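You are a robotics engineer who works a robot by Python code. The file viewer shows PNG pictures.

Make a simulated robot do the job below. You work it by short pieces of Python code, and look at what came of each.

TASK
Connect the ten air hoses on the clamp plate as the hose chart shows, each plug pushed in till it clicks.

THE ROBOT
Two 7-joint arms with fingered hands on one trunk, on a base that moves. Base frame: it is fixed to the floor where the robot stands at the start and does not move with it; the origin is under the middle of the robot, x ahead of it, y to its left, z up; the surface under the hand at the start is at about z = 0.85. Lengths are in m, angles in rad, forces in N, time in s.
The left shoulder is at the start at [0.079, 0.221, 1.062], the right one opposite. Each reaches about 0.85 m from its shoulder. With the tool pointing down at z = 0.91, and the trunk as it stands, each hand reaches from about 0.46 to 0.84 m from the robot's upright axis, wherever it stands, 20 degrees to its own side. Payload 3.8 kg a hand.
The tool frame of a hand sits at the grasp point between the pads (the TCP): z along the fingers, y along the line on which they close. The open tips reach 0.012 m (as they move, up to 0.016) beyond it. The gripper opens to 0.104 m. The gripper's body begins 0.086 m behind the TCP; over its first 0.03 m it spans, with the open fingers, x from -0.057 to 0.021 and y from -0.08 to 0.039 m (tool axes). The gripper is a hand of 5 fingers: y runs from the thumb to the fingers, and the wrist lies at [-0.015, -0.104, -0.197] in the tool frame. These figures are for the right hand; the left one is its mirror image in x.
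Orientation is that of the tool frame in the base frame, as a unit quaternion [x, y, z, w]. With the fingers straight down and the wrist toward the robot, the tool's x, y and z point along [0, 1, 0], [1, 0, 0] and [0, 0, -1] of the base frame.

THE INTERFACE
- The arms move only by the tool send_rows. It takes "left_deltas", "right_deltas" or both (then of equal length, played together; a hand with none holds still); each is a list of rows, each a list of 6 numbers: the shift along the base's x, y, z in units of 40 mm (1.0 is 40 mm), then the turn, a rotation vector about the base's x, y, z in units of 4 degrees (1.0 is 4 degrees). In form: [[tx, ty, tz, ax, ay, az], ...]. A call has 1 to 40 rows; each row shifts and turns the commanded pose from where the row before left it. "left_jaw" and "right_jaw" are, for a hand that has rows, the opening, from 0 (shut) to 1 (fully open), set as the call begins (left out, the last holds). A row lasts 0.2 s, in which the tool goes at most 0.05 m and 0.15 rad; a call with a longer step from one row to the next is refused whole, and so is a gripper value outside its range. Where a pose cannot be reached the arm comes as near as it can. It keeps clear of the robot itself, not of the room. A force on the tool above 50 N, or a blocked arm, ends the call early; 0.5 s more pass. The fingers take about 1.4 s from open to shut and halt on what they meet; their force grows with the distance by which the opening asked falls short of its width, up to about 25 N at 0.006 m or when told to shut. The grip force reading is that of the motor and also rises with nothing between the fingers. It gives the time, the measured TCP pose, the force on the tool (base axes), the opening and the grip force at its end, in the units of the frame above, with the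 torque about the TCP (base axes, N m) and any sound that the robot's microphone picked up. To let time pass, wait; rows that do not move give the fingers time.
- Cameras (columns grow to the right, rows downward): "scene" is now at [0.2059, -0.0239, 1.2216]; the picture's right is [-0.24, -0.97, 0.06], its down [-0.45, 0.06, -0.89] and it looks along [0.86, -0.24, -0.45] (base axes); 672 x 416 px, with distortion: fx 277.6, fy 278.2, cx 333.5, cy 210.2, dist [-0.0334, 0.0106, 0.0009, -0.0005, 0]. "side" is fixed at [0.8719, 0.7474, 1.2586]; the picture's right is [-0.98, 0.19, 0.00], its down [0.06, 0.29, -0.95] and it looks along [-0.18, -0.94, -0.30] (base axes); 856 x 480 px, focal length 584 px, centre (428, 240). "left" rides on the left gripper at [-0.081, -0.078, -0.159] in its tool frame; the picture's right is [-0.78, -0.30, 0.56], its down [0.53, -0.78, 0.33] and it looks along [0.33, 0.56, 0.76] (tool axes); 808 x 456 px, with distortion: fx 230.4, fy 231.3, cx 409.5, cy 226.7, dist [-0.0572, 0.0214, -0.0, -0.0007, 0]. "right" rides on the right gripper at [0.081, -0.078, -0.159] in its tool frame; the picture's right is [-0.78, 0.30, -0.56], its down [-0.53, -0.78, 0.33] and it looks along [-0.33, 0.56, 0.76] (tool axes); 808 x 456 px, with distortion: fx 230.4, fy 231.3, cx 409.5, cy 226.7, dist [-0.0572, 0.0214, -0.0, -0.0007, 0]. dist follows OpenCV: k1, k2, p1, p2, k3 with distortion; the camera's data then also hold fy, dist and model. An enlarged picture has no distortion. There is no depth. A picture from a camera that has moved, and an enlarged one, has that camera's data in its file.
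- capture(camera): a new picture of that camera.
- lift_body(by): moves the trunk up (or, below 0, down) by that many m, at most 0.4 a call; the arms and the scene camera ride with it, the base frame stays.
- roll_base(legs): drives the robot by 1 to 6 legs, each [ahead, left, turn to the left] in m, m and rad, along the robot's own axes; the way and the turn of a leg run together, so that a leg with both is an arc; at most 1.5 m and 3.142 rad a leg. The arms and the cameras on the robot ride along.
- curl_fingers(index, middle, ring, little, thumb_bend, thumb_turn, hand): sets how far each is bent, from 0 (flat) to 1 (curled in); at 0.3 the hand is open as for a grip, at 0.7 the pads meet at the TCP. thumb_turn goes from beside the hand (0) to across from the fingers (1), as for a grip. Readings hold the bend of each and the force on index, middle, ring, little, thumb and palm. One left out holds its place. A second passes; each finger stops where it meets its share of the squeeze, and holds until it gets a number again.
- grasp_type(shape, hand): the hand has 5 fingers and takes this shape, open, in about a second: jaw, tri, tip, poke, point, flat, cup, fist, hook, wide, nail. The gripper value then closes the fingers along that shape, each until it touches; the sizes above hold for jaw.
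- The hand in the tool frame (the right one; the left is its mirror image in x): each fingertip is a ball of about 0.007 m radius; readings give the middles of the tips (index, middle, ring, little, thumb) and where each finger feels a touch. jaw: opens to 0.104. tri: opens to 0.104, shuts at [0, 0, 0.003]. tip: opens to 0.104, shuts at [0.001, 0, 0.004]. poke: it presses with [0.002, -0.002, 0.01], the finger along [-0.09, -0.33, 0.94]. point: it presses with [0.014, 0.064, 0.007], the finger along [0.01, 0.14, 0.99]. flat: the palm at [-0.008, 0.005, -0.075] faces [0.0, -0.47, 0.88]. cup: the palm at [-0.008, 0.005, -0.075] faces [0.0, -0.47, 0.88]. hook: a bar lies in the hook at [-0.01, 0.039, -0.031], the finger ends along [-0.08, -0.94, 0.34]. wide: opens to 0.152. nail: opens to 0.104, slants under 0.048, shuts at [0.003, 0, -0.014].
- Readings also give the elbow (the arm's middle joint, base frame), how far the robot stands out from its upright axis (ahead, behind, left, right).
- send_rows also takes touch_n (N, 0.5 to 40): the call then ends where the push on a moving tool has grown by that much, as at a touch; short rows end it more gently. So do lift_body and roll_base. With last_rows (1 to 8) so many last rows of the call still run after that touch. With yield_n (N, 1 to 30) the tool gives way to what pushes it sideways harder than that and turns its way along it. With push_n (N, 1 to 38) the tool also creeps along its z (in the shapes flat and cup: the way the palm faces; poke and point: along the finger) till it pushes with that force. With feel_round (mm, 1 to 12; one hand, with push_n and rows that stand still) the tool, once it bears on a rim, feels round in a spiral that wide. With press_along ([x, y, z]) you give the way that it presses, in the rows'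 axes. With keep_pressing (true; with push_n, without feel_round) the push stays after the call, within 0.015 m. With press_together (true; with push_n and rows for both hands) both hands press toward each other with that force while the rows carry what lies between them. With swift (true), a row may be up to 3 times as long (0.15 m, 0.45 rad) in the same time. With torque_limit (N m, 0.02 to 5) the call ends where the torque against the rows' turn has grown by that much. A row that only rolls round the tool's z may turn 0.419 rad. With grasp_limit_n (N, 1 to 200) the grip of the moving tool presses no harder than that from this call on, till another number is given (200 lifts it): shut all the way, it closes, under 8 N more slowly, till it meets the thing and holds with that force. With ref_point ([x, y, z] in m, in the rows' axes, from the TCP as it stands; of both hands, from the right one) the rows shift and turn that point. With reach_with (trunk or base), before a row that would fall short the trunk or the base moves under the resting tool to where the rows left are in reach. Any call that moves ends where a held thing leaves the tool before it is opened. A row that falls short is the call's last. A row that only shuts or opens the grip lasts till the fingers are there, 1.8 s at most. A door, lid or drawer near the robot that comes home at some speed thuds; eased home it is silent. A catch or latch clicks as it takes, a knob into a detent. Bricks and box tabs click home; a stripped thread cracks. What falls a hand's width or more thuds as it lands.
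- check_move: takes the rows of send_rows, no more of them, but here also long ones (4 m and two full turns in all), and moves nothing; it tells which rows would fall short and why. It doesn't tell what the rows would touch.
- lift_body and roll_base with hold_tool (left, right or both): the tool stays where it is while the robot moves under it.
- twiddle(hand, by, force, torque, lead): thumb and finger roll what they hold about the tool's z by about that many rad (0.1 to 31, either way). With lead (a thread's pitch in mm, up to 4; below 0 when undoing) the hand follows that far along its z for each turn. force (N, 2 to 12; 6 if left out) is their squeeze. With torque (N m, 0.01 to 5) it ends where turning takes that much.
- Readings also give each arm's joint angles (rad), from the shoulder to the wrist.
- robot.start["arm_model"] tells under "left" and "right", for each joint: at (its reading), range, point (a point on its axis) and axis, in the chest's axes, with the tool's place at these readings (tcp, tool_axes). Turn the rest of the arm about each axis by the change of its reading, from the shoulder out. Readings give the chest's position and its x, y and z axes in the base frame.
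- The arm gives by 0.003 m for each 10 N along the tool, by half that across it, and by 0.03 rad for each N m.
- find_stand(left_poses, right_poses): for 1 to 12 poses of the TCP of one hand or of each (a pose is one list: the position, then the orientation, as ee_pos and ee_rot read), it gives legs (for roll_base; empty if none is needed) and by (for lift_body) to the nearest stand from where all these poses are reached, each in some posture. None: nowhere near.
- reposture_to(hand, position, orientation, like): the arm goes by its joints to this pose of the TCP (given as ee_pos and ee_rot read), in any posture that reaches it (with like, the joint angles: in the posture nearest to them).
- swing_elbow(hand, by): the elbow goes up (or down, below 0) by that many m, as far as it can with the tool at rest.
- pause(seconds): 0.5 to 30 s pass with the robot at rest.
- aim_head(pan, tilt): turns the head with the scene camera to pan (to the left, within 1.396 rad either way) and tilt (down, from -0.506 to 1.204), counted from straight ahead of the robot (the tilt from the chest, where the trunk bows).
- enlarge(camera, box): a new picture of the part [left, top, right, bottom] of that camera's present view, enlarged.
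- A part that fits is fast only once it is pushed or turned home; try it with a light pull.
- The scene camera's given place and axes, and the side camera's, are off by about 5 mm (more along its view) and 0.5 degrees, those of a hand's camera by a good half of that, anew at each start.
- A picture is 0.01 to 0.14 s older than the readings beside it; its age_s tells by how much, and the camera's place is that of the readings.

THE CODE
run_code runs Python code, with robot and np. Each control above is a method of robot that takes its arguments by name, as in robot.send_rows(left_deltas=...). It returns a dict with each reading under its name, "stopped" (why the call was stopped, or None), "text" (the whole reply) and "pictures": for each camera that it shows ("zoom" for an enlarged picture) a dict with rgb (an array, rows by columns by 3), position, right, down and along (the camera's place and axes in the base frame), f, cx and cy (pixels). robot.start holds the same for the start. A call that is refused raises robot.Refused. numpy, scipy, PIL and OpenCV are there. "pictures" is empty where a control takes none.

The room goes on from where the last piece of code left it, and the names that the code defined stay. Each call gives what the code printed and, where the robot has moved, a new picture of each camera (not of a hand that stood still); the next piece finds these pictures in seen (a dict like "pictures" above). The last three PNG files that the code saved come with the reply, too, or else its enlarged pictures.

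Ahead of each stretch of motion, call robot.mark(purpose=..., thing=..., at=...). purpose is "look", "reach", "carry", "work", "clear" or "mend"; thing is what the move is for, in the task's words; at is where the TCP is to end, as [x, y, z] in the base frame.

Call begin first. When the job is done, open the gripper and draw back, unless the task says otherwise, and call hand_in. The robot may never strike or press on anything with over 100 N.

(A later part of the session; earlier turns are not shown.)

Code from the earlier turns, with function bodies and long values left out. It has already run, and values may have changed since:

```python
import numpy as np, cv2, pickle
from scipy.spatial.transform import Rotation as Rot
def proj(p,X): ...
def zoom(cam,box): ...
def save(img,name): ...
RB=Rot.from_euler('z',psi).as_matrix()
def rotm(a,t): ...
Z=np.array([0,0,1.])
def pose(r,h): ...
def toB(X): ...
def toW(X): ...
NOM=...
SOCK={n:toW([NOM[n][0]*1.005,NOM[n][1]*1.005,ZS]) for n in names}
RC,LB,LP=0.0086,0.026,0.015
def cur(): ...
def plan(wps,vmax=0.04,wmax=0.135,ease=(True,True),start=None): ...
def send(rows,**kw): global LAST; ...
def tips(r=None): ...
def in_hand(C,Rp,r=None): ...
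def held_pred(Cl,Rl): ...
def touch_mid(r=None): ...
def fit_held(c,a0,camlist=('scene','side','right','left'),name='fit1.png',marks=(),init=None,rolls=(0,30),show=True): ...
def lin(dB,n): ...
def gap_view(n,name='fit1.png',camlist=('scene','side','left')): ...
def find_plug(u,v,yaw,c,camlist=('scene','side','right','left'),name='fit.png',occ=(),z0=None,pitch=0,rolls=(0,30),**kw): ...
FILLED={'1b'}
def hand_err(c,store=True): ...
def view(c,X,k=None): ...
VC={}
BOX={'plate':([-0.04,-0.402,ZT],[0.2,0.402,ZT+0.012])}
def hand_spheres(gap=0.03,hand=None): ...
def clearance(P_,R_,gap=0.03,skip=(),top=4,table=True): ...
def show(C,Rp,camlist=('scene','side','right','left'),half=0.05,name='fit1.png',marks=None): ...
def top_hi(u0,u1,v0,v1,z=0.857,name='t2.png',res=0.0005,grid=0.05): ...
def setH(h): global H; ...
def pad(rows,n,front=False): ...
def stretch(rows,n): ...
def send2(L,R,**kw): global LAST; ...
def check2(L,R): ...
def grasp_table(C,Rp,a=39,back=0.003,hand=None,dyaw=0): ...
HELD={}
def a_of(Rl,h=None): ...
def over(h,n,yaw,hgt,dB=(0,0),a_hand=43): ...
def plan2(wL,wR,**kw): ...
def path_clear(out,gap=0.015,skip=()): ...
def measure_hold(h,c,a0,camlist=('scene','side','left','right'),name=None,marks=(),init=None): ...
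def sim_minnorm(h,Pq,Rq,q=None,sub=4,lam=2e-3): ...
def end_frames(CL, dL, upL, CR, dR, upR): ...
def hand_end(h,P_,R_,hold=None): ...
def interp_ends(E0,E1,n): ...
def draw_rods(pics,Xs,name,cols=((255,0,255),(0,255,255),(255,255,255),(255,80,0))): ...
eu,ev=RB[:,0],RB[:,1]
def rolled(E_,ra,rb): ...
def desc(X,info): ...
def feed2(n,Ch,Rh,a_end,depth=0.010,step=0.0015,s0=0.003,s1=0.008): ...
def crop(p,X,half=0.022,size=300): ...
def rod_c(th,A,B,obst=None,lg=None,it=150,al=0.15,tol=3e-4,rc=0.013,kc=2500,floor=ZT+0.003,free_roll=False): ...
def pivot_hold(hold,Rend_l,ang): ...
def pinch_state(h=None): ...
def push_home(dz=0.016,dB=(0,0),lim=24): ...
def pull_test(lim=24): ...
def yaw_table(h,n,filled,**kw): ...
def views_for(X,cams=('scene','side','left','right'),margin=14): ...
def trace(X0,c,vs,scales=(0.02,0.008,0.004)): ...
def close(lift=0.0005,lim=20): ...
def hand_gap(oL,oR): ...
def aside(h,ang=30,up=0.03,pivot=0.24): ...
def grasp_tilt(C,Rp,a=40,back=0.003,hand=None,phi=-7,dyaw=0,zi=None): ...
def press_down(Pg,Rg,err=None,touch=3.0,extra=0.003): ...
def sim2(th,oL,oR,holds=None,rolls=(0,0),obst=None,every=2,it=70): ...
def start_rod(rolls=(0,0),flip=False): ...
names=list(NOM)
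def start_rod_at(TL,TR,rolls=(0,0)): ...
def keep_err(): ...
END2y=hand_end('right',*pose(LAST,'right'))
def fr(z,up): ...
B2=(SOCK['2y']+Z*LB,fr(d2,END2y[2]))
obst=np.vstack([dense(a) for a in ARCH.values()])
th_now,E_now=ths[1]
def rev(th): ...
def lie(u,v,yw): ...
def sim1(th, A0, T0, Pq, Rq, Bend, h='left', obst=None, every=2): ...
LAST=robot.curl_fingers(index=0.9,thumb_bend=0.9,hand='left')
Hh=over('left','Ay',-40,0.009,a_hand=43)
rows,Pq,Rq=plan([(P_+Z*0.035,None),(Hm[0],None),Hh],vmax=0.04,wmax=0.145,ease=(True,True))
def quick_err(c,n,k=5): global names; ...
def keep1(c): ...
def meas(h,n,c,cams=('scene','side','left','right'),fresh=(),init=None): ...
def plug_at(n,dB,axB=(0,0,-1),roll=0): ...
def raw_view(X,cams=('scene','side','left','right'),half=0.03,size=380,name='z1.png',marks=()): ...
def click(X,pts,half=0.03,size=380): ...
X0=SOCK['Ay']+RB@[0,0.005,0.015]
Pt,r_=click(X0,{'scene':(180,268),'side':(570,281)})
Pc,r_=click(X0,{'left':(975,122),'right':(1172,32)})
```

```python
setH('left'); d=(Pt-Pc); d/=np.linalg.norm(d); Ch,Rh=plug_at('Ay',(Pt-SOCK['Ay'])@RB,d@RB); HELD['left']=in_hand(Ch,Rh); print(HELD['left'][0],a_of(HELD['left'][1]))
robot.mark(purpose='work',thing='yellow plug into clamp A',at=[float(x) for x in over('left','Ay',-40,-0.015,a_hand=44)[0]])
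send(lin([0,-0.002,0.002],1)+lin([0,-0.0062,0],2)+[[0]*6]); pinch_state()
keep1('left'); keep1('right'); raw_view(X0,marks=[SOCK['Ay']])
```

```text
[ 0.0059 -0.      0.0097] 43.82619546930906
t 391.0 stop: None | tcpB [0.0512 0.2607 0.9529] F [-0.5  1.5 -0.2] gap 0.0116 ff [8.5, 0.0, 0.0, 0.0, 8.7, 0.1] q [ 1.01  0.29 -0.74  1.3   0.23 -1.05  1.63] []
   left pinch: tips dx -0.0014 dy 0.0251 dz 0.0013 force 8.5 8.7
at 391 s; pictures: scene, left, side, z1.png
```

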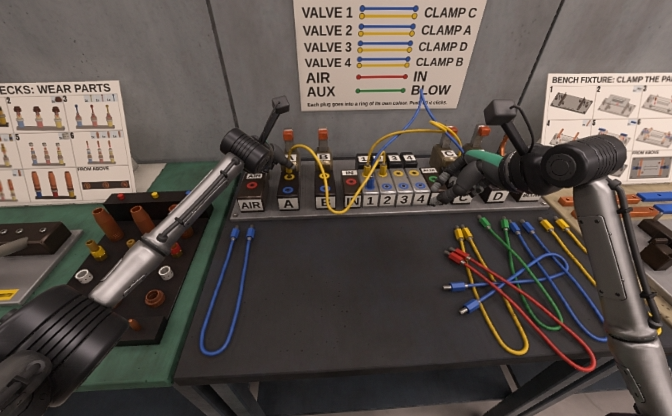

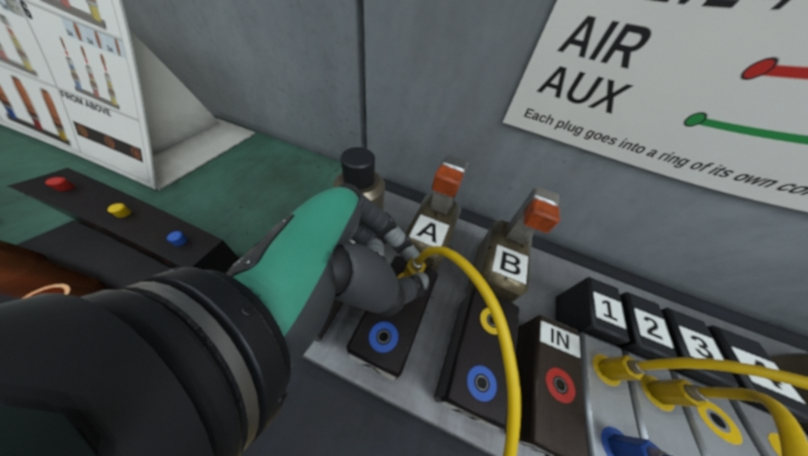

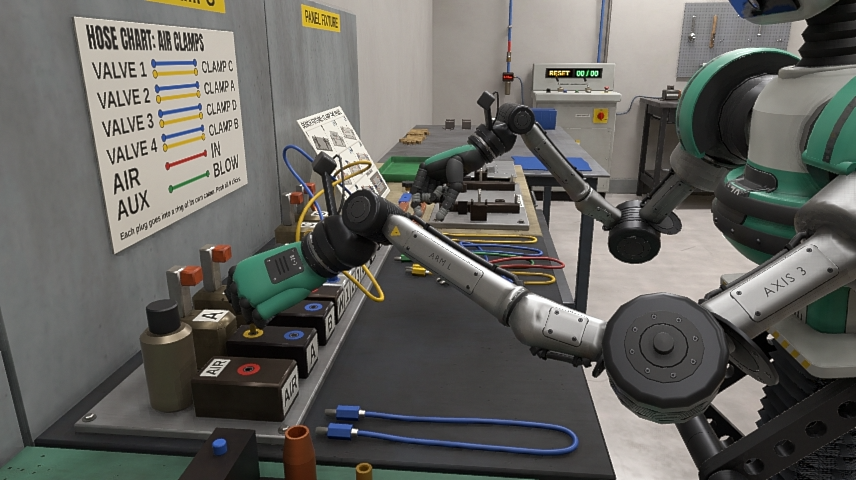

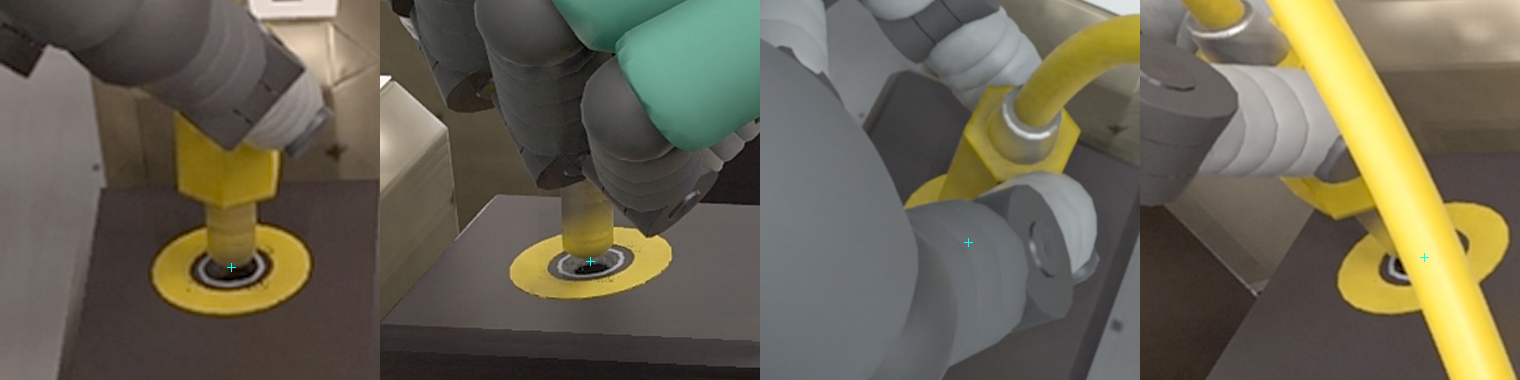

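```python
setH('left'); Ch,Rh=plug_at('Ay',(0.0003,0.0002,0.003),(0.04,0.03,-1))
rows,_=feed2('Ay',Ch,Rh,44); z0=cur()[0][2]; send(rows+[[0]*6]*2,touch_n=8); pinch_state(); print('down',z0-cur()[0][2])
if z0-cur()[0][2]>0.0065:
    ok=push_home(lim=22); print('snap',ok)
    if ok:
        f=pull_test(lim=22)
keep1('left'); keep1('right'); gap_view('Ay',camlist=('scene','side','right'))
```

```text
hand tilt 43.0 -> 44.0 [(0.0189, 'bodyA', 'idxT'), (0.0175, 'bodyA', 'idxT'), (0.0159, 'bodyA', 'idxT'), (0.0152, 'bodyA', 'idxT')] seated [(0.0131, 'A', 'thT')]
t 393.5 stop: None | tcpB [0.0528 0.2611 0.9421] F [0.8 0.4 3.8] gap 0.0108 ff [21.3, 0.0, 0.0, 0.0, 20.1, 0.1] q [ 0.99  0.29 -0.74  1.29  0.22 -1.    1.64] []
   left pinch: tips dx 0.0001 dy 0.0232 dz 0.0023 force 21.3 20.1
down 0.01079999999999992
t 395.5 stop: None | tcpB [0.0533 0.2632 0.933 ] F [-0.3  2.3 14. ] gap 0.0108 ff [23.0, 0.0, 0.1, 0.1, 21.3, 0.0] q [ 0.97  0.29 -0.74  1.28  0.2  -0.97  1.65] ['heard: snap']
   left pinch: tips dx 0.0010 dy 0.0231 dz 0.0029 force 23.0 21.3
snap True
t 396.8 stop: None | tcpB [0.0543 0.262  0.935 ] F [-1.5  0.1 -6.2] gap 0.0107 ff [17.9, 0.0, 0.1, 0.1, 19.7, 0.0] q [ 0.98  0.28 -0.73  1.28  0.21 -1.    1.63] []
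  pull [-1.5  0.1 -6.2] rise 0.002
at 397 s; pictures: scene, left, side, fit1.png
```

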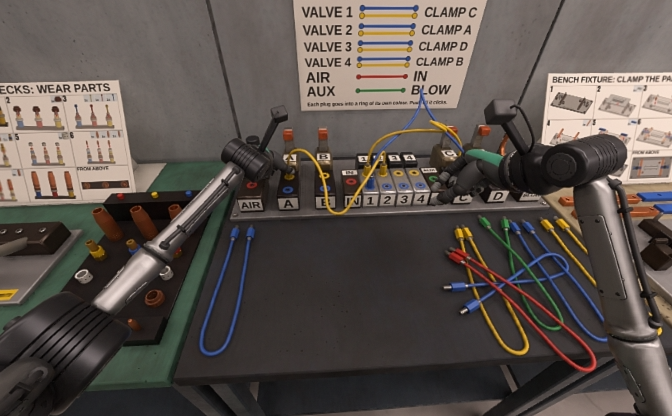

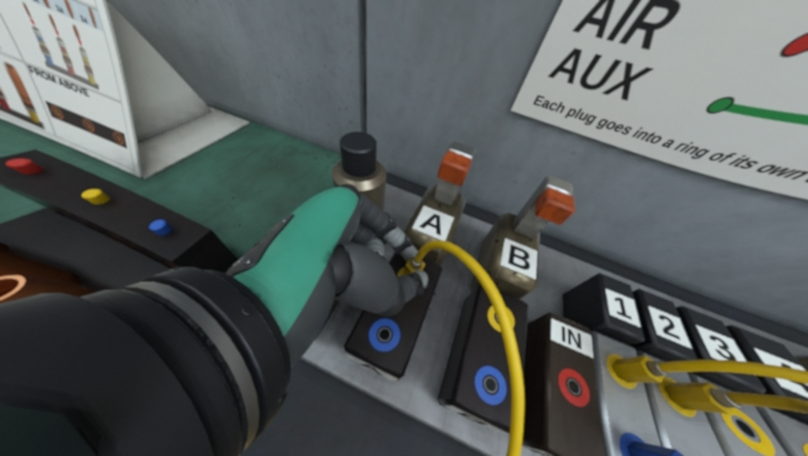

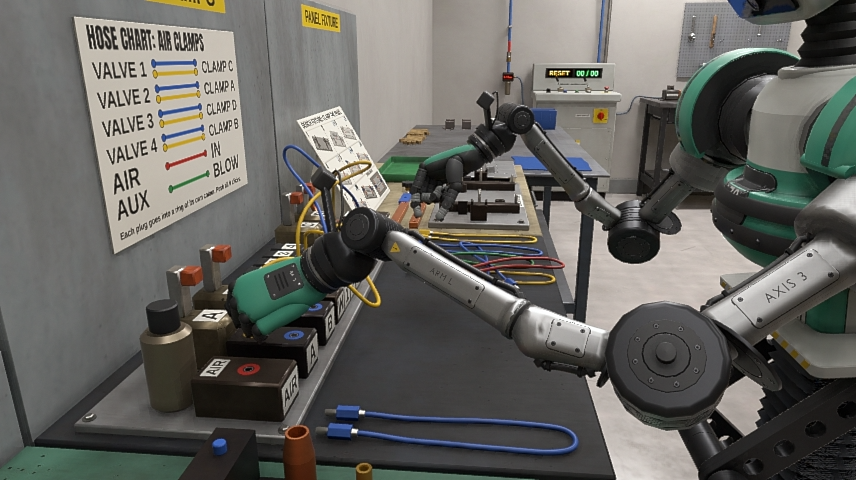

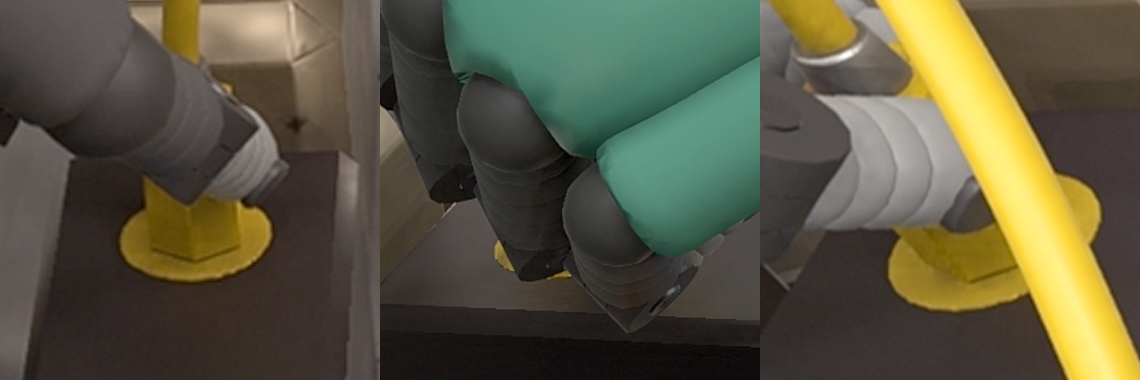

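```python
FILLED.add('Ay'); ENDAy=hand_end('left',*pose(LAST,'left'))
CR,RpR=find_plug(-0.089,0.348,0,'b',camlist=('scene','side','right'),name='a.png')
CL,RpL=find_plug(-0.089,0.384,0,'b',camlist=('scene','side','right'),name='b.png')
yaw_table('left','Ab',FILLED); yaw_table('right','2b',FILLED); yaw_table('left','2b',FILLED); yaw_table('right','Ab',FILLED)
top_hi(-0.40,0.0,0.05,0.45,name='t2.png',res=0.0007)
```

```text
plug [-0.0898  0.3477  0.8558] yaw 1.0 pitch -0.0 roll 2.6 [69, 85, 126] [-0.1 -0.  -0.  -0.2 -0.2  0.1] 0.39
plug [-0.089   0.3836  0.8557] yaw -0.8 pitch -0.1 roll 1.6 [71, 82, 139] [-0.2 -0.2  0.  -0.3 -0.2  0.1] 0.4
l Ab [] 20:0 10:7 0:7 -10:7 -20:7 -30:7 -40:7 -50:7 -60:7 -70:7 -80:7 -90:7 -100:7 -110:7 -120:7 -130:7
r 2b [] 20:0 10:7 0:7 -10:7 -20:7 -30:7 -40:7 -50:7 -60:7 -70:5 -80:1 -90:-3 -100:-5 -110:-6 -120:-6 -130:-5
l 2b [] 20:-1 10:-7 0:-8 -10:-9 -20:-10 -30:-9 -40:-8 -50:-12 -60:-6 -70:-4 -80:-4 -90:-2 -100:2 -110:6 -120:7 -130:7
r Ab [] 20:0 10:7 0:7 -10:7 -20:7 -30:7 -40:7 -50:7 -60:7 -70:7 -80:7 -90:7 -100:7 -110:7 -120:7 -130:7
at 397 s; pictures: a.png, b.png, t2.png
```

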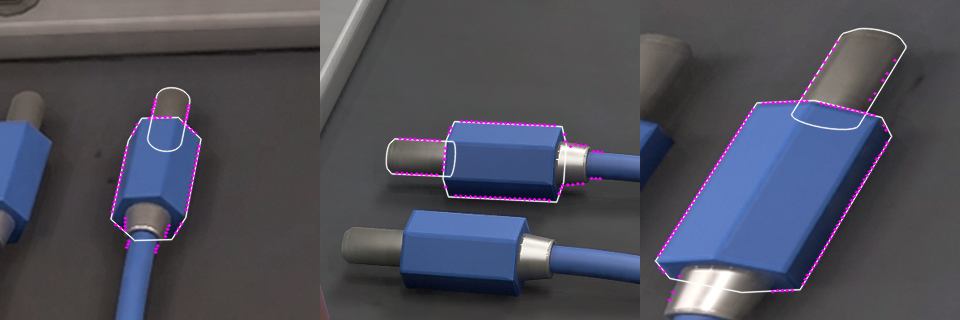

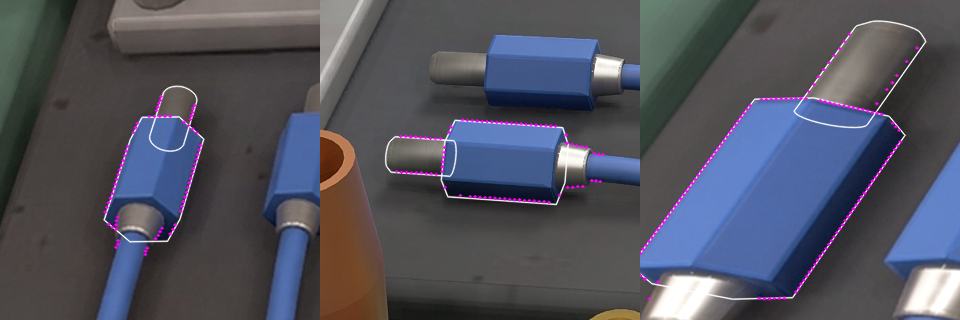

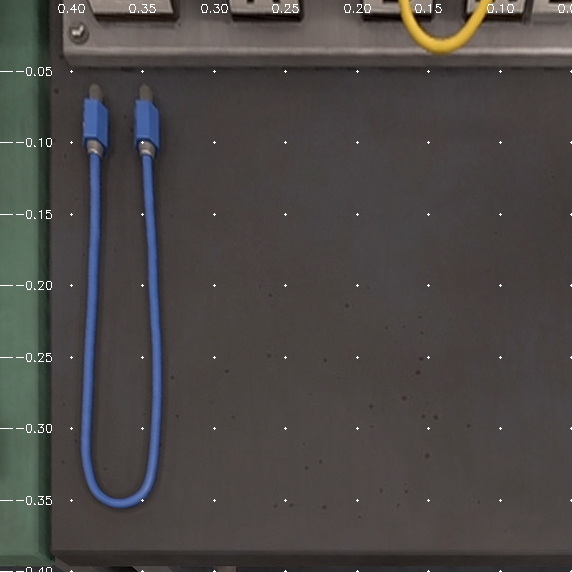

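```python
top_hi(-0.42,0.02,0.33,0.70,z=0.87,name='t2.png',res=0.0006)
Pg,Rg=grasp_table(CL,RpL,a=40,hand='left'); S_,N_=hand_spheres(0.025,'left'); Xs_=toB(Pg+S_[:,:3]@Rg.T)
for x,s,n in zip(Xs_,S_[:,3],N_):
    if x[1]+s>0.43: print(n,x.round(3),s.round(3))
z=zoom('side',[100,330,560,480]); save(z['rgb'],'z1.png')
```

```text
th2 [-0.15   0.415  0.9  ] 0.016
thE [-0.158  0.415  0.906] 0.018
palmE [-0.183  0.415  0.941] 0.028
palmE [-0.167  0.415  0.96 ] 0.028
wristT [-0.19   0.445  0.961] 0.036
wrist0 [-0.205  0.46   0.973] 0.038
wrist0 [-0.22   0.475  0.986] 0.04
wristE [-0.234  0.49   0.998] 0.042
camT [-0.24   0.476  0.957] 0.01
cam0 [-0.252  0.474  0.939] 0.014
cam0 [-0.264  0.472  0.921] 0.018
camE [-0.277  0.47   0.903] 0.022
at 397 s; pictures: t2.png, z1.png
```

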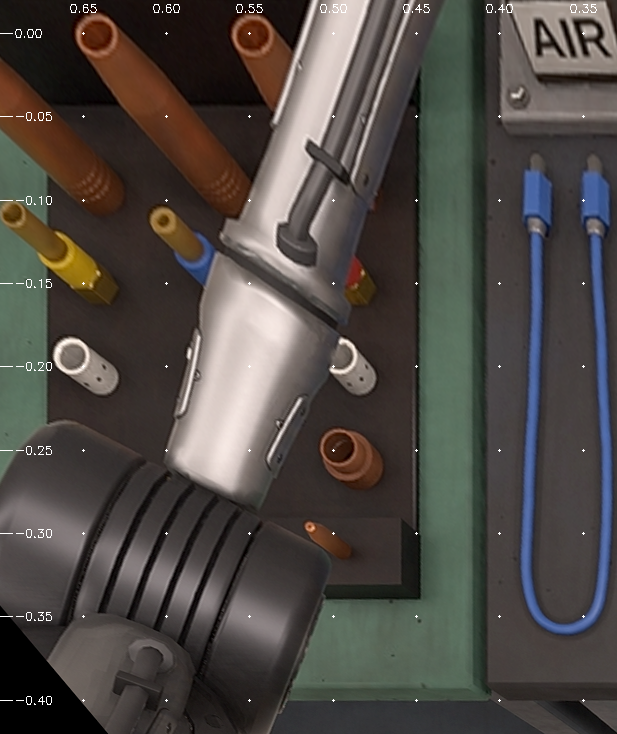

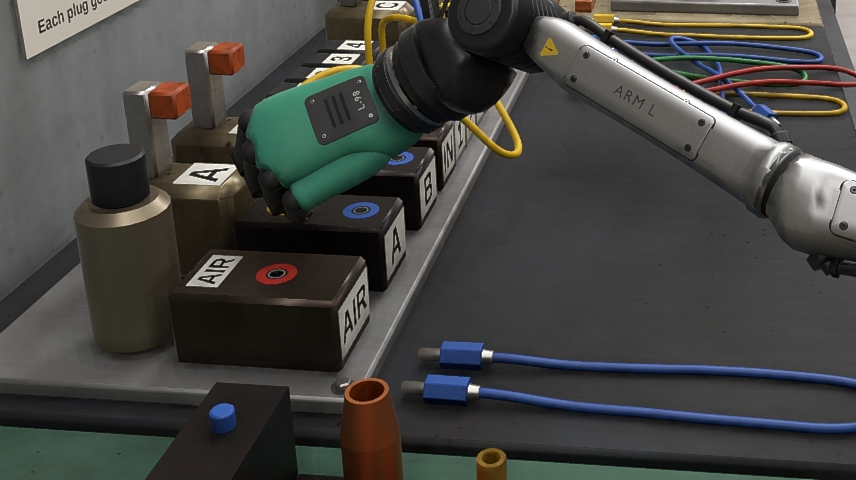

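```python
BOX['tray']=([-0.345,0.447,0.8],[-0.04,0.68,0.905]); BOX['nozz']=([-0.165,0.468,0.8],[0.03,0.68,0.955])
vsY=None
PL,RL=pose(LAST,'left'); PR,RR=pose(LAST,'right')
PgR,RgR=grasp_table(CR+RB@[0,-0.0008,0],RpR,a=40,back=0.002,hand='right')
RgL=grasp_table(CL,RpL,a=40,hand='left',dyaw=12)[1]
wL=[(PL-RL[:,2]*0.03+RB@[-0.002,0,0.004],RL),(toW([-0.03,0.36,1.02]),None),(toW([-0.10,0.43,1.02]),RgL)]
wR=[(toW([-0.20,0.12,1.01]),None),(toW([-0.15,0.31,0.94]),None),(PgR+RB@[-0.004,0,0.035],RgR),(PgR+Z*0.013,RgR)]
L,R,out=plan2(wL,wR); L=[[0]*6]*2+L; R=stretch(R,len(L))
check2(L,R); path_clear(out,0.026,skip=('Ay',)); print(hand_gap(*out))
for h,o in zip(('left','right'),out): print(h,sim_minnorm(h,o[1],o[2])[[5,10,15,-1]].round(2))
setH('right'); print(clearance(PgR,RgR,0.023))
```

```text
23 rows: ['every row is in reach']
left [(0.0188, 'bodyA', 'idxT')]
right [(0.0469, 'plate', 'thT')]
0.039
left [[ 1.02  0.59 -0.8   1.6   0.41 -0.98  1.15]
 [ 1.1   0.89 -0.91  1.79  0.68 -0.81  0.54]
 [ 1.19  1.14 -1.05  1.91  1.03 -0.63 -0.23]
 [ 1.24  1.3  -1.12  1.99  1.36 -0.61 -0.97]]
right [[ 0.47  0.54 -0.34  2.36  0.48 -1.41  0.64]
 [ 0.72  0.38 -0.81  2.15  0.27 -1.27  0.34]
 [ 0.95  0.22 -1.12  1.73  0.28 -0.96 -0.08]
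 [ 1.1   0.15 -1.31  1.4   0.46 -0.67 -0.49]]
[(0.0014, 'table', 'idxT'), (0.0107, 'table', 'th1'), (0.0459, 'plate', 'thT'), (0.0534, 'tray', 'idxE')]
at 397 s; pictures: scene, side
```

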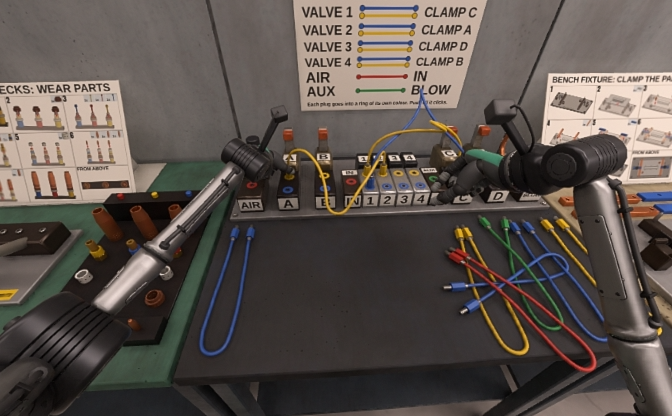

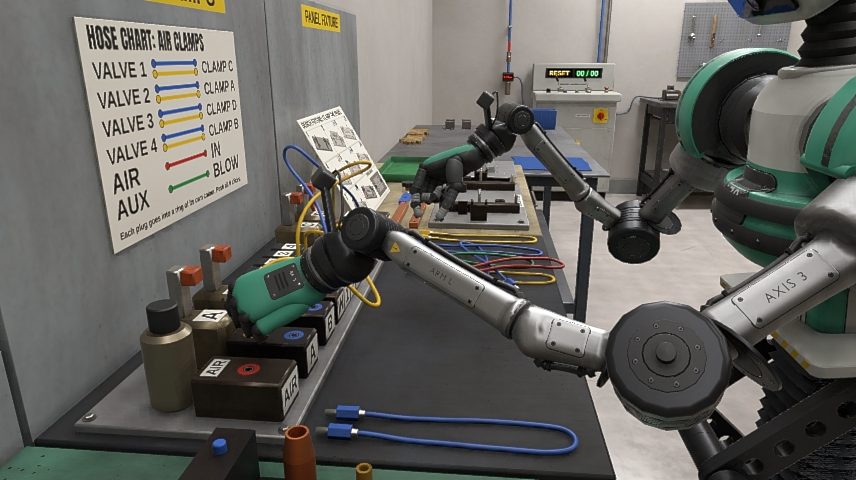

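```python
def poses_of(rows,T0):
    P_,R_=T0; Ps=[];Rs=[]
    for r in rows:
        P_=P_+np.array(r[:3])*0.04; R_=Rot.from_rotvec(np.radians(4)*np.array(r[3:])).as_matrix()@R_; Ps.append(P_); Rs.append(R_)
    return rows,np.array(Ps),np.array(Rs)
def outs(L,R):
    n=max(len(L),len(R)); return [poses_of(pad(L,n),pose(LAST,'left')),poses_of(pad(R,n),pose(LAST,'right'))]
wL=[(PL-RL[:,2]*0.03+RB@[-0.002,0,0.004],RL),(toW([-0.02,0.37,1.025]),None),(toW([-0.09,0.445,1.025]),RgL)]
setH('left'); L=[[0]*6]*2+plan(wL)[0]; setH('right'); R=[[0]*6]*6+plan(wR)[0]
o=outs(L,R); print(len(L),len(R),hand_gap(*o)); path_clear(o,0.026,skip=('Ay',))
if check2(L,R) and hand_gap(*o)>0.04:
    robot.mark(purpose='reach',thing='blue hose for valve 2 - clamp A',at=[float(x) for x in PgR])
    send2(L,R,left_jaw=0.24,right_jaw=0.205); setH('right'); errR=cur()[0]-(PgR+Z*0.013); print('err',errR@RB,toB(tips()))
    show(CR,RpR,camlist=('scene','side','right','left'),half=0.04)
```

```text
23 27 0.047
left [(0.0089, 'bodyA', 'idxT')]
right [(0.0469, 'plate', 'thT')]
27 rows: ['every row is in reach']
t 404.3 stop: None []
   L [-0.091   0.4448  1.0266] F [-0.4  0.1 -0.1] gap 0.0239 ff [0.0, 0.0, 0.0, 0.1, 0.0, 0.0] q [ 1.18  1.29 -1.03  1.94  1.44 -0.65 -1.07] elb [-0.53  0.68  1.13]
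   R [-0.097   0.3465  0.8725] F [-0.4  0.4 -0.5] gap 0.0201 ff [0.1, 0.1, 0.1, 0.1, 0.0, 0.1] q [ 1.07  0.16 -1.29  1.41  0.46 -0.68 -0.52] elb [-0.39 -0.05  1.01]
err [-0.0027 -0.0003 -0.001 ] [[-0.0944  0.3639  0.8692]
 [-0.0947  0.3284  0.8704]]
at 404 s; pictures: scene, right, left, side, fit1.png
```

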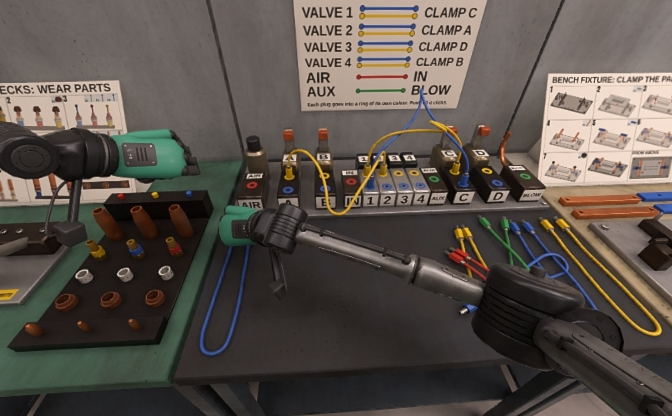

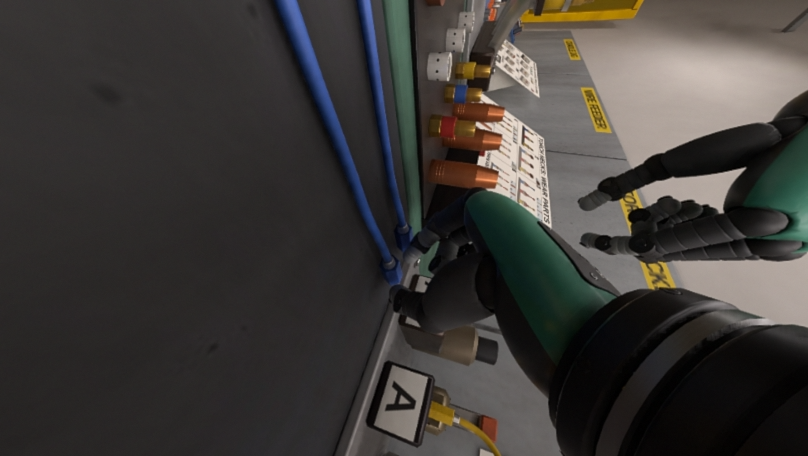

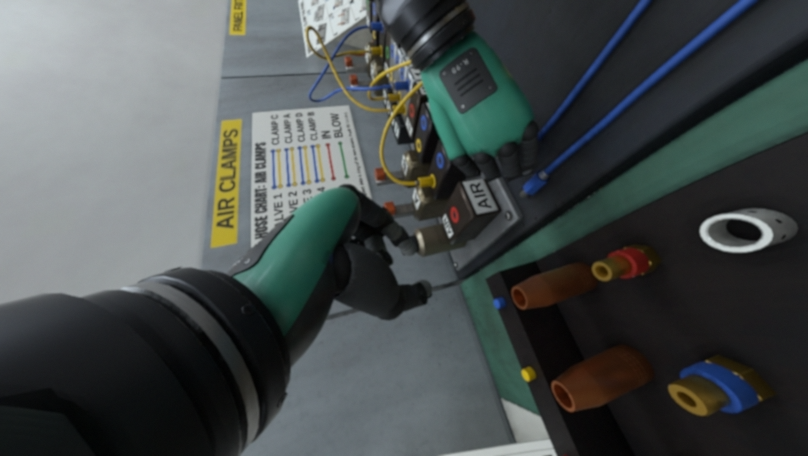

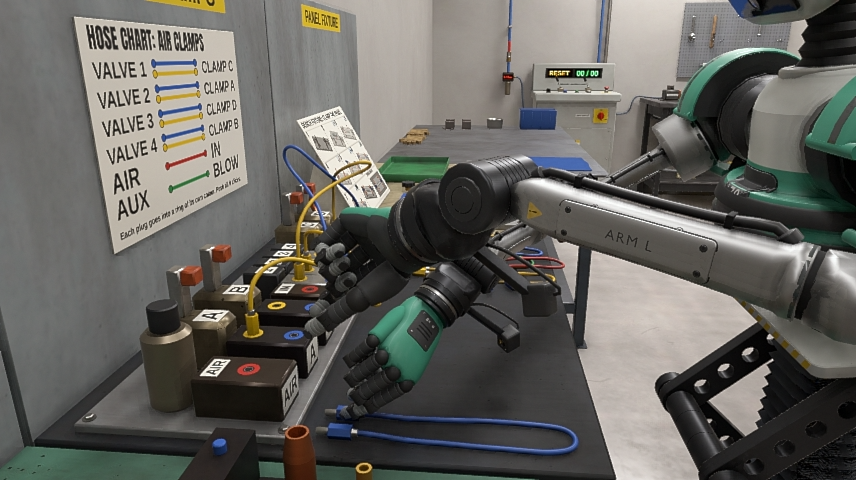

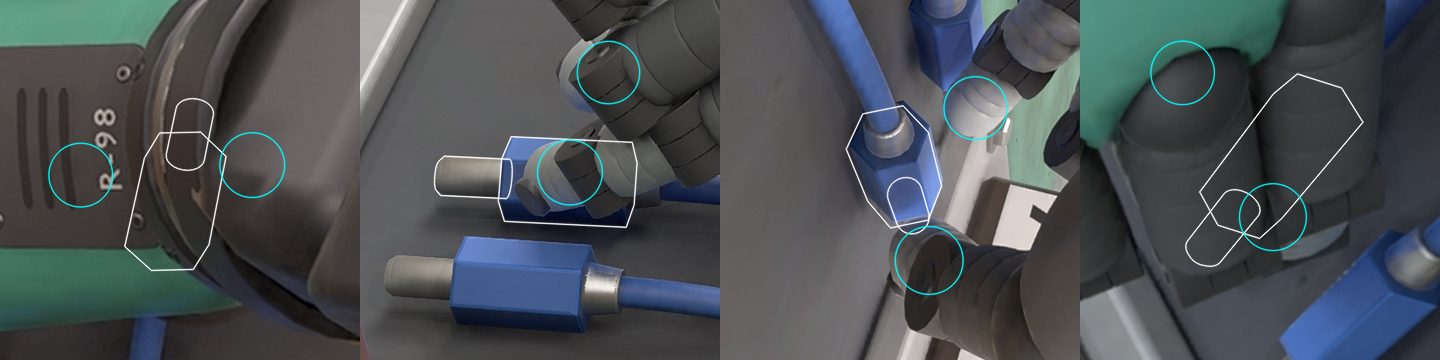

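```python
setH('right'); e,T=press_down(PgR,RgR,errR)
r=close(lift=-0.001,lim=22); print(LAST['right_grip_force'])
keep_err(); HELD['right']=in_hand(CR,RpR)
Ch,Rh=measure_hold('right','b',40,camlist=('side','right','left'),init=(CR,RpR))
```

```text
t 406.2 stop: stopped in row 7 (right hand): the force on the tool changed by as much as was asked; the commanded pose now lies on the row's line, as far along as the tool got | tcpB [-0.0944  0.3465  0.8601] F [-0.8 -0.   1.6] gap 0.0224 ff [0.0, 0.0, 0.1, 0.0, 1.2, 0.0] q [ 1.05  0.15 -1.29  1.38  0.43 -0.65 -0.52] []
  off [-0.0001 -0.0003 -0.0004] tips [[-0.0915, 0.3639, 0.8572], [-0.0921, 0.3284, 0.8581]]
t 407.9 stop: None | tcpB [-0.0937  0.3473  0.8607] F [0.3 0.7 3.3] gap 0.0098 ff [23.4, 0.0, 0.0, 0.0, 17.8, 0.0] q [ 1.05  0.14 -1.29  1.38  0.43 -0.64 -0.52] []
  touch [[0.0028, 0.0116, 0.0046], None, None, None, [0.0005, -0.0043, 0.0019]]
   right pinch: tips dx 0.0035 dy 0.0199 dz 0.0027 force 23.4 17.8
21.8
held: Cl [-0.0014  0.0033  0.005 ] a 43.5 side 6.2 axisB [0.99   0.1227 0.0695] tipB [-0.0612  0.3542  0.8605] grip at -0.0033 [48, 12, 12] [-0.1  0.1  0.  -0.1 -0.2 -0.1] 0.49
at 409 s; pictures: scene, right, side, right.png
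```

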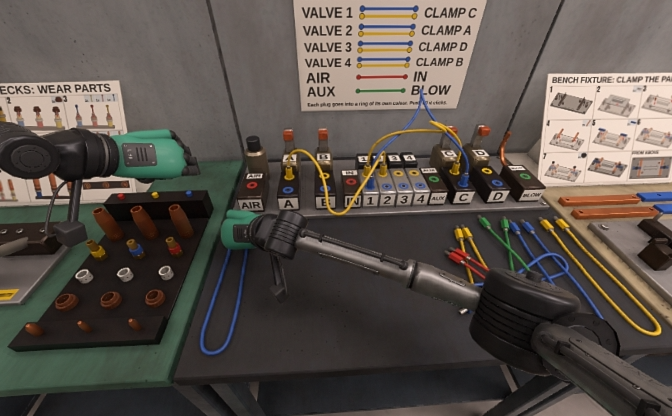

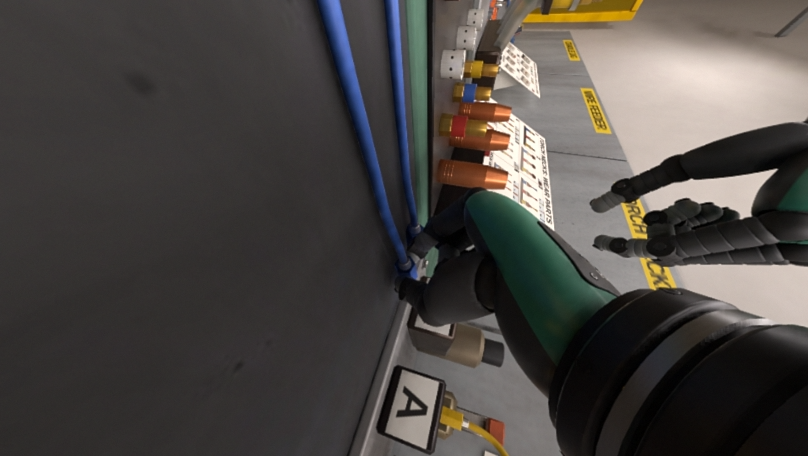

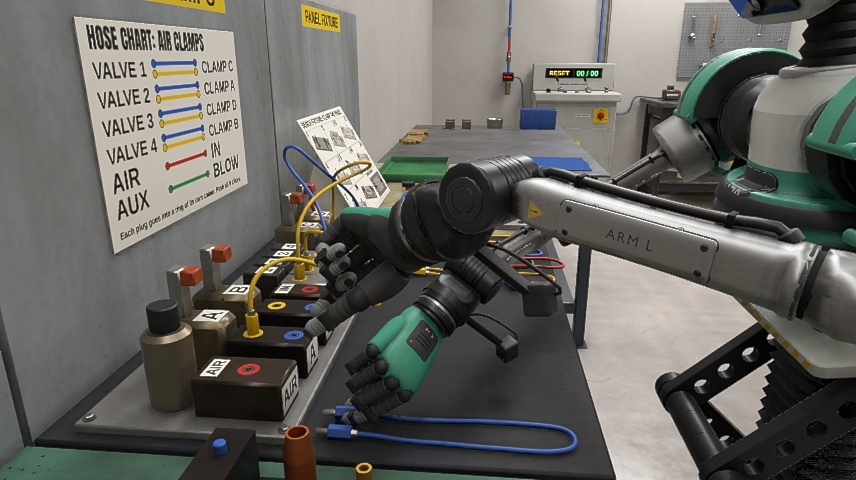

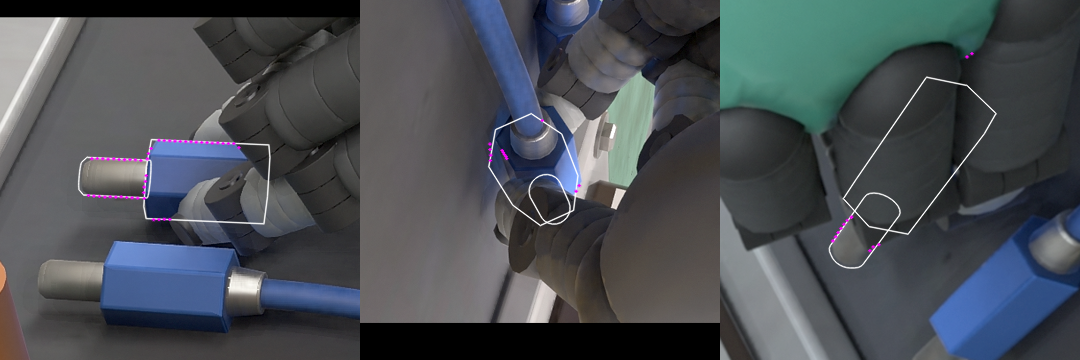

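```python
fA=end_frames(*ENDAy,*END2y)[0]; AAy=(SOCK['Ay']+Z*LB,fr(Z,fA[1][:,0]))
keep_err(); vs=views_for(toW(np.array([[0.055,0.262,0.94],[-0.13,0.14,0.92],[0.055,0.021,0.94],[0,0.14,1.03]]*3)),cams=('scene','side','left'),margin=10)
Xs=[]
for ra,rb in ((0,0.5),(1.0,0),(-1.0,0),(0,1.0),(0,-1.0),(1,-1),(-1,1)):
    E_=rolled((AAy,B2),ra,rb); th=th_now
    for A,B in interp_ends(E_now,E_,8): th,X,info=rod_c(th,A,B,it=80,al=0.35,obst=obst)
    th,X,info=rod_c(th,A,B,it=400,al=0.35,obst=obst); Xs.append(X); print(ra,rb,desc(X,info))
draw_rods(vs,Xs[:1]+Xs[5:],'rods.png')
```

```text
0 0.5 U [-0.106  0.143  1.044] dir [ 0.  -1.  -0.1] zmax 1.044 mA [10.  -6.  -5.1] mB [10.4  6.  -5.2]
1.0 0 U [-0.108  0.135  1.024] dir [-0.1 -0.9  0.5] zmax 1.039 mA [11.7 -5.9 -5.5] mB [ 9.5  6.2 -5.6]
-1.0 0 U [-0.089  0.145  1.083] dir [-0.1 -1.  -0.3] zmax 1.085 mA [ 9.4 -5.3 -3.2] mB [10.4  6.1 -3.5]
0 1.0 U [-0.109  0.146  1.028] dir [ 0.  -1.  -0.3] zmax 1.038 mA [ 9.7 -6.3 -5.7] mB [11.1  6.  -5.6]
0 -1.0 U [-0.091  0.136  1.079] dir [ 0.1 -0.9  0.4] zmax 1.084 mA [10.9 -5.8 -3.6] mB [ 9.1  5.9 -3. ]
1 -1 U [-0.101  0.131  1.042] dir [-0.  -0.6  0.8] zmax 1.059 mA [12.6 -5.8 -4.5] mB [ 9.2  6.  -3.9]
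-1 1 U [-0.101  0.15   1.049] dir [-0.  -0.8 -0.6] zmax 1.061 mA [ 9.2 -5.8 -4.1] mB [11.9  6.  -4.6]
at 410 s; pictures: rods.png
```

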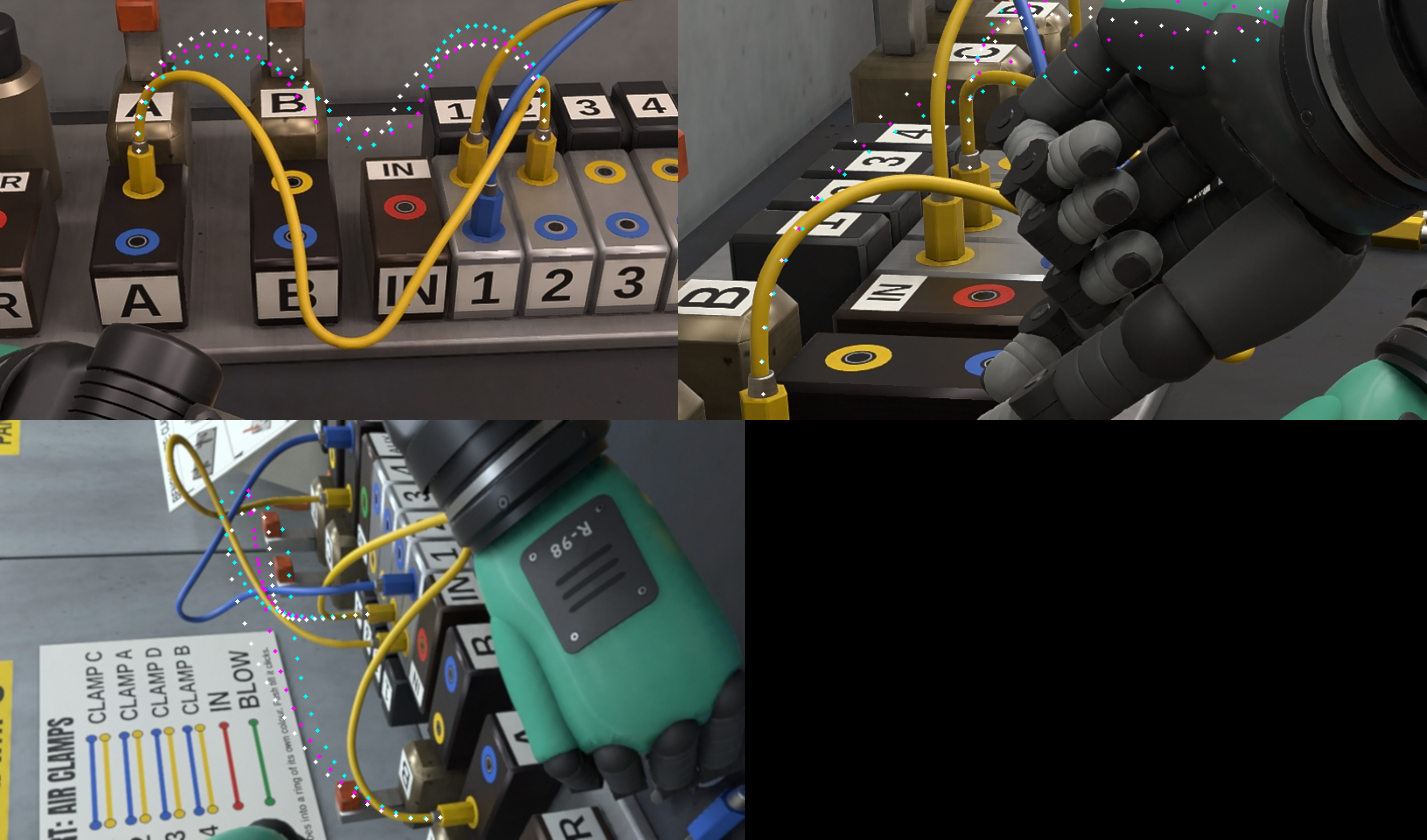

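```python
E_=rolled((AAy,B2),0.5,0.5); th=th_now
for A,B in interp_ends(E_now,E_,8): th,X,info=rod_c(th,A,B,it=80,al=0.35,obst=obst,lg=0.10)
th,X,info=rod_c(th,A,B,it=400,al=0.35,obst=obst,lg=0.10); print(desc(X,info))
XT=trace(X,'y',vs); print(toB(XT)[::4].round(3))
draw_rods(vs,[X,XT],'rods.png')
```

```text
U [-0.065  0.14   0.849] dir [-0.1 -1.   0.1] zmax 0.978 mA [ 21.9 -14.1  -3. ] mB [21.3 14.6 -3.2]
[[ 0.055  0.262  0.937]
 [ 0.051  0.248  0.981]
 [ 0.025  0.215  0.998]
 [-0.009  0.187  0.983]
 [-0.047  0.174  0.956]
 [-0.08   0.169  0.92 ]
 [-0.072  0.132  0.901]
 [-0.028  0.123  0.918]
 [ 0.004  0.101  0.948]
 [ 0.021  0.067  0.979]
 [ 0.046  0.03   0.978]
 [ 0.055  0.021  0.937]]
at 410 s; pictures: rods.png
```

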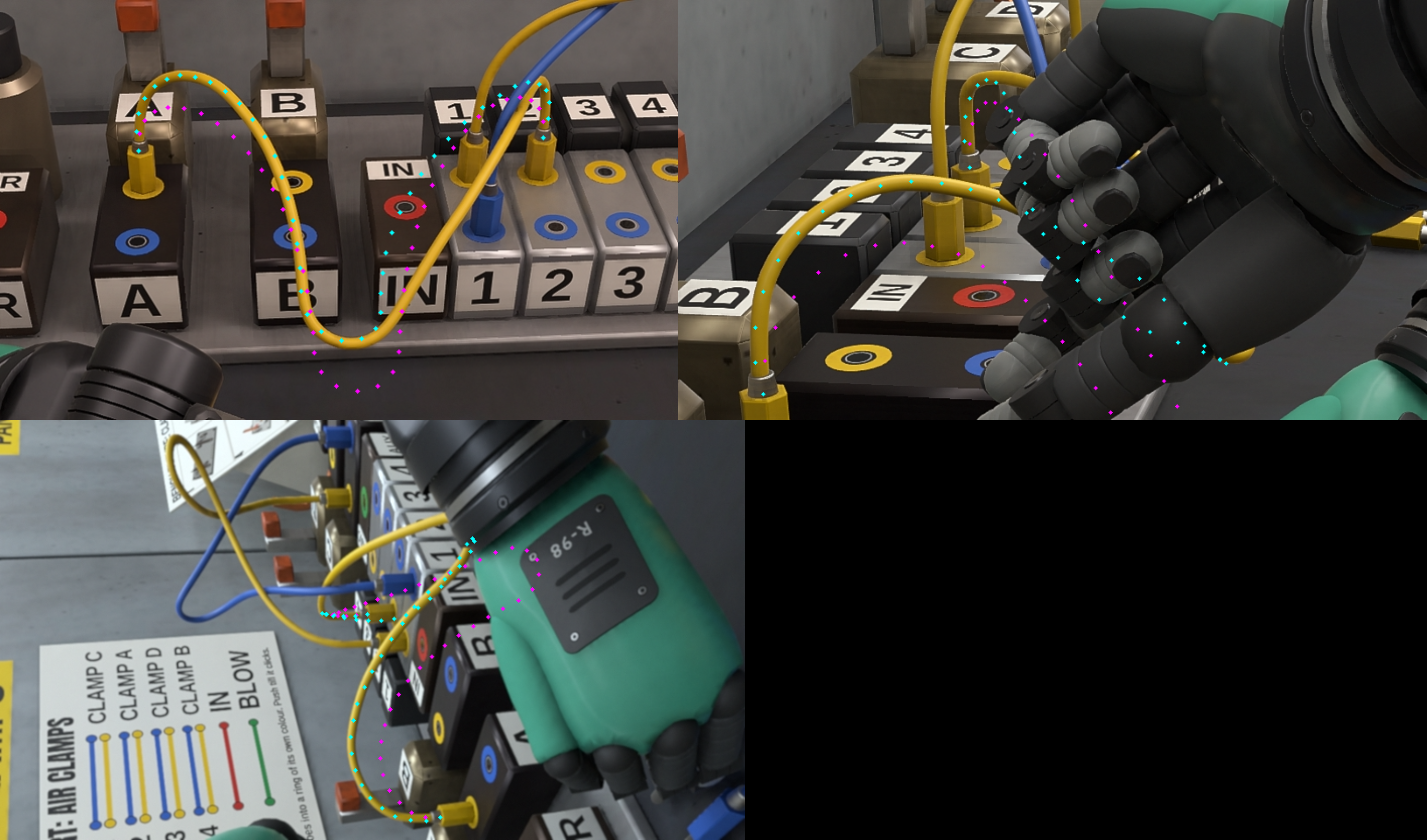

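```python
th=th_now
for A,B in interp_ends(E_now,E_,12): th,X,info=rod_c(th,A,B,it=120,al=0.2,obst=obst,lg=0.118,kc=12000)
th,X,info=rod_c(th,A,B,it=600,al=0.2,obst=obst,lg=0.118,kc=12000); print(desc(X,info))
XT=trace(X,'y',vs); print(toB(XT)[::4].round(3))
draw_rods(vs,[X,XT],'rods.png')
```

```text
U [-0.103  0.139  0.903] dir [-0.2 -1.  -0. ] zmax 0.988 mA [ 17.3 -13.4  -4.2] mB [ 6.3 21.  -5.4]
[[ 0.055  0.262  0.937]
 [ 0.051  0.249  0.981]
 [ 0.025  0.217  0.998]
 [-0.008  0.187  0.984]
 [-0.044  0.173  0.955]
 [-0.08   0.17   0.92 ]
 [-0.087  0.129  0.913]
 [-0.061  0.103  0.944]
 [-0.031  0.074  0.967]
 [ 0.007  0.049  0.983]
 [ 0.046  0.028  0.978]
 [ 0.055  0.021  0.937]]
at 410 s; pictures: rods.png
```

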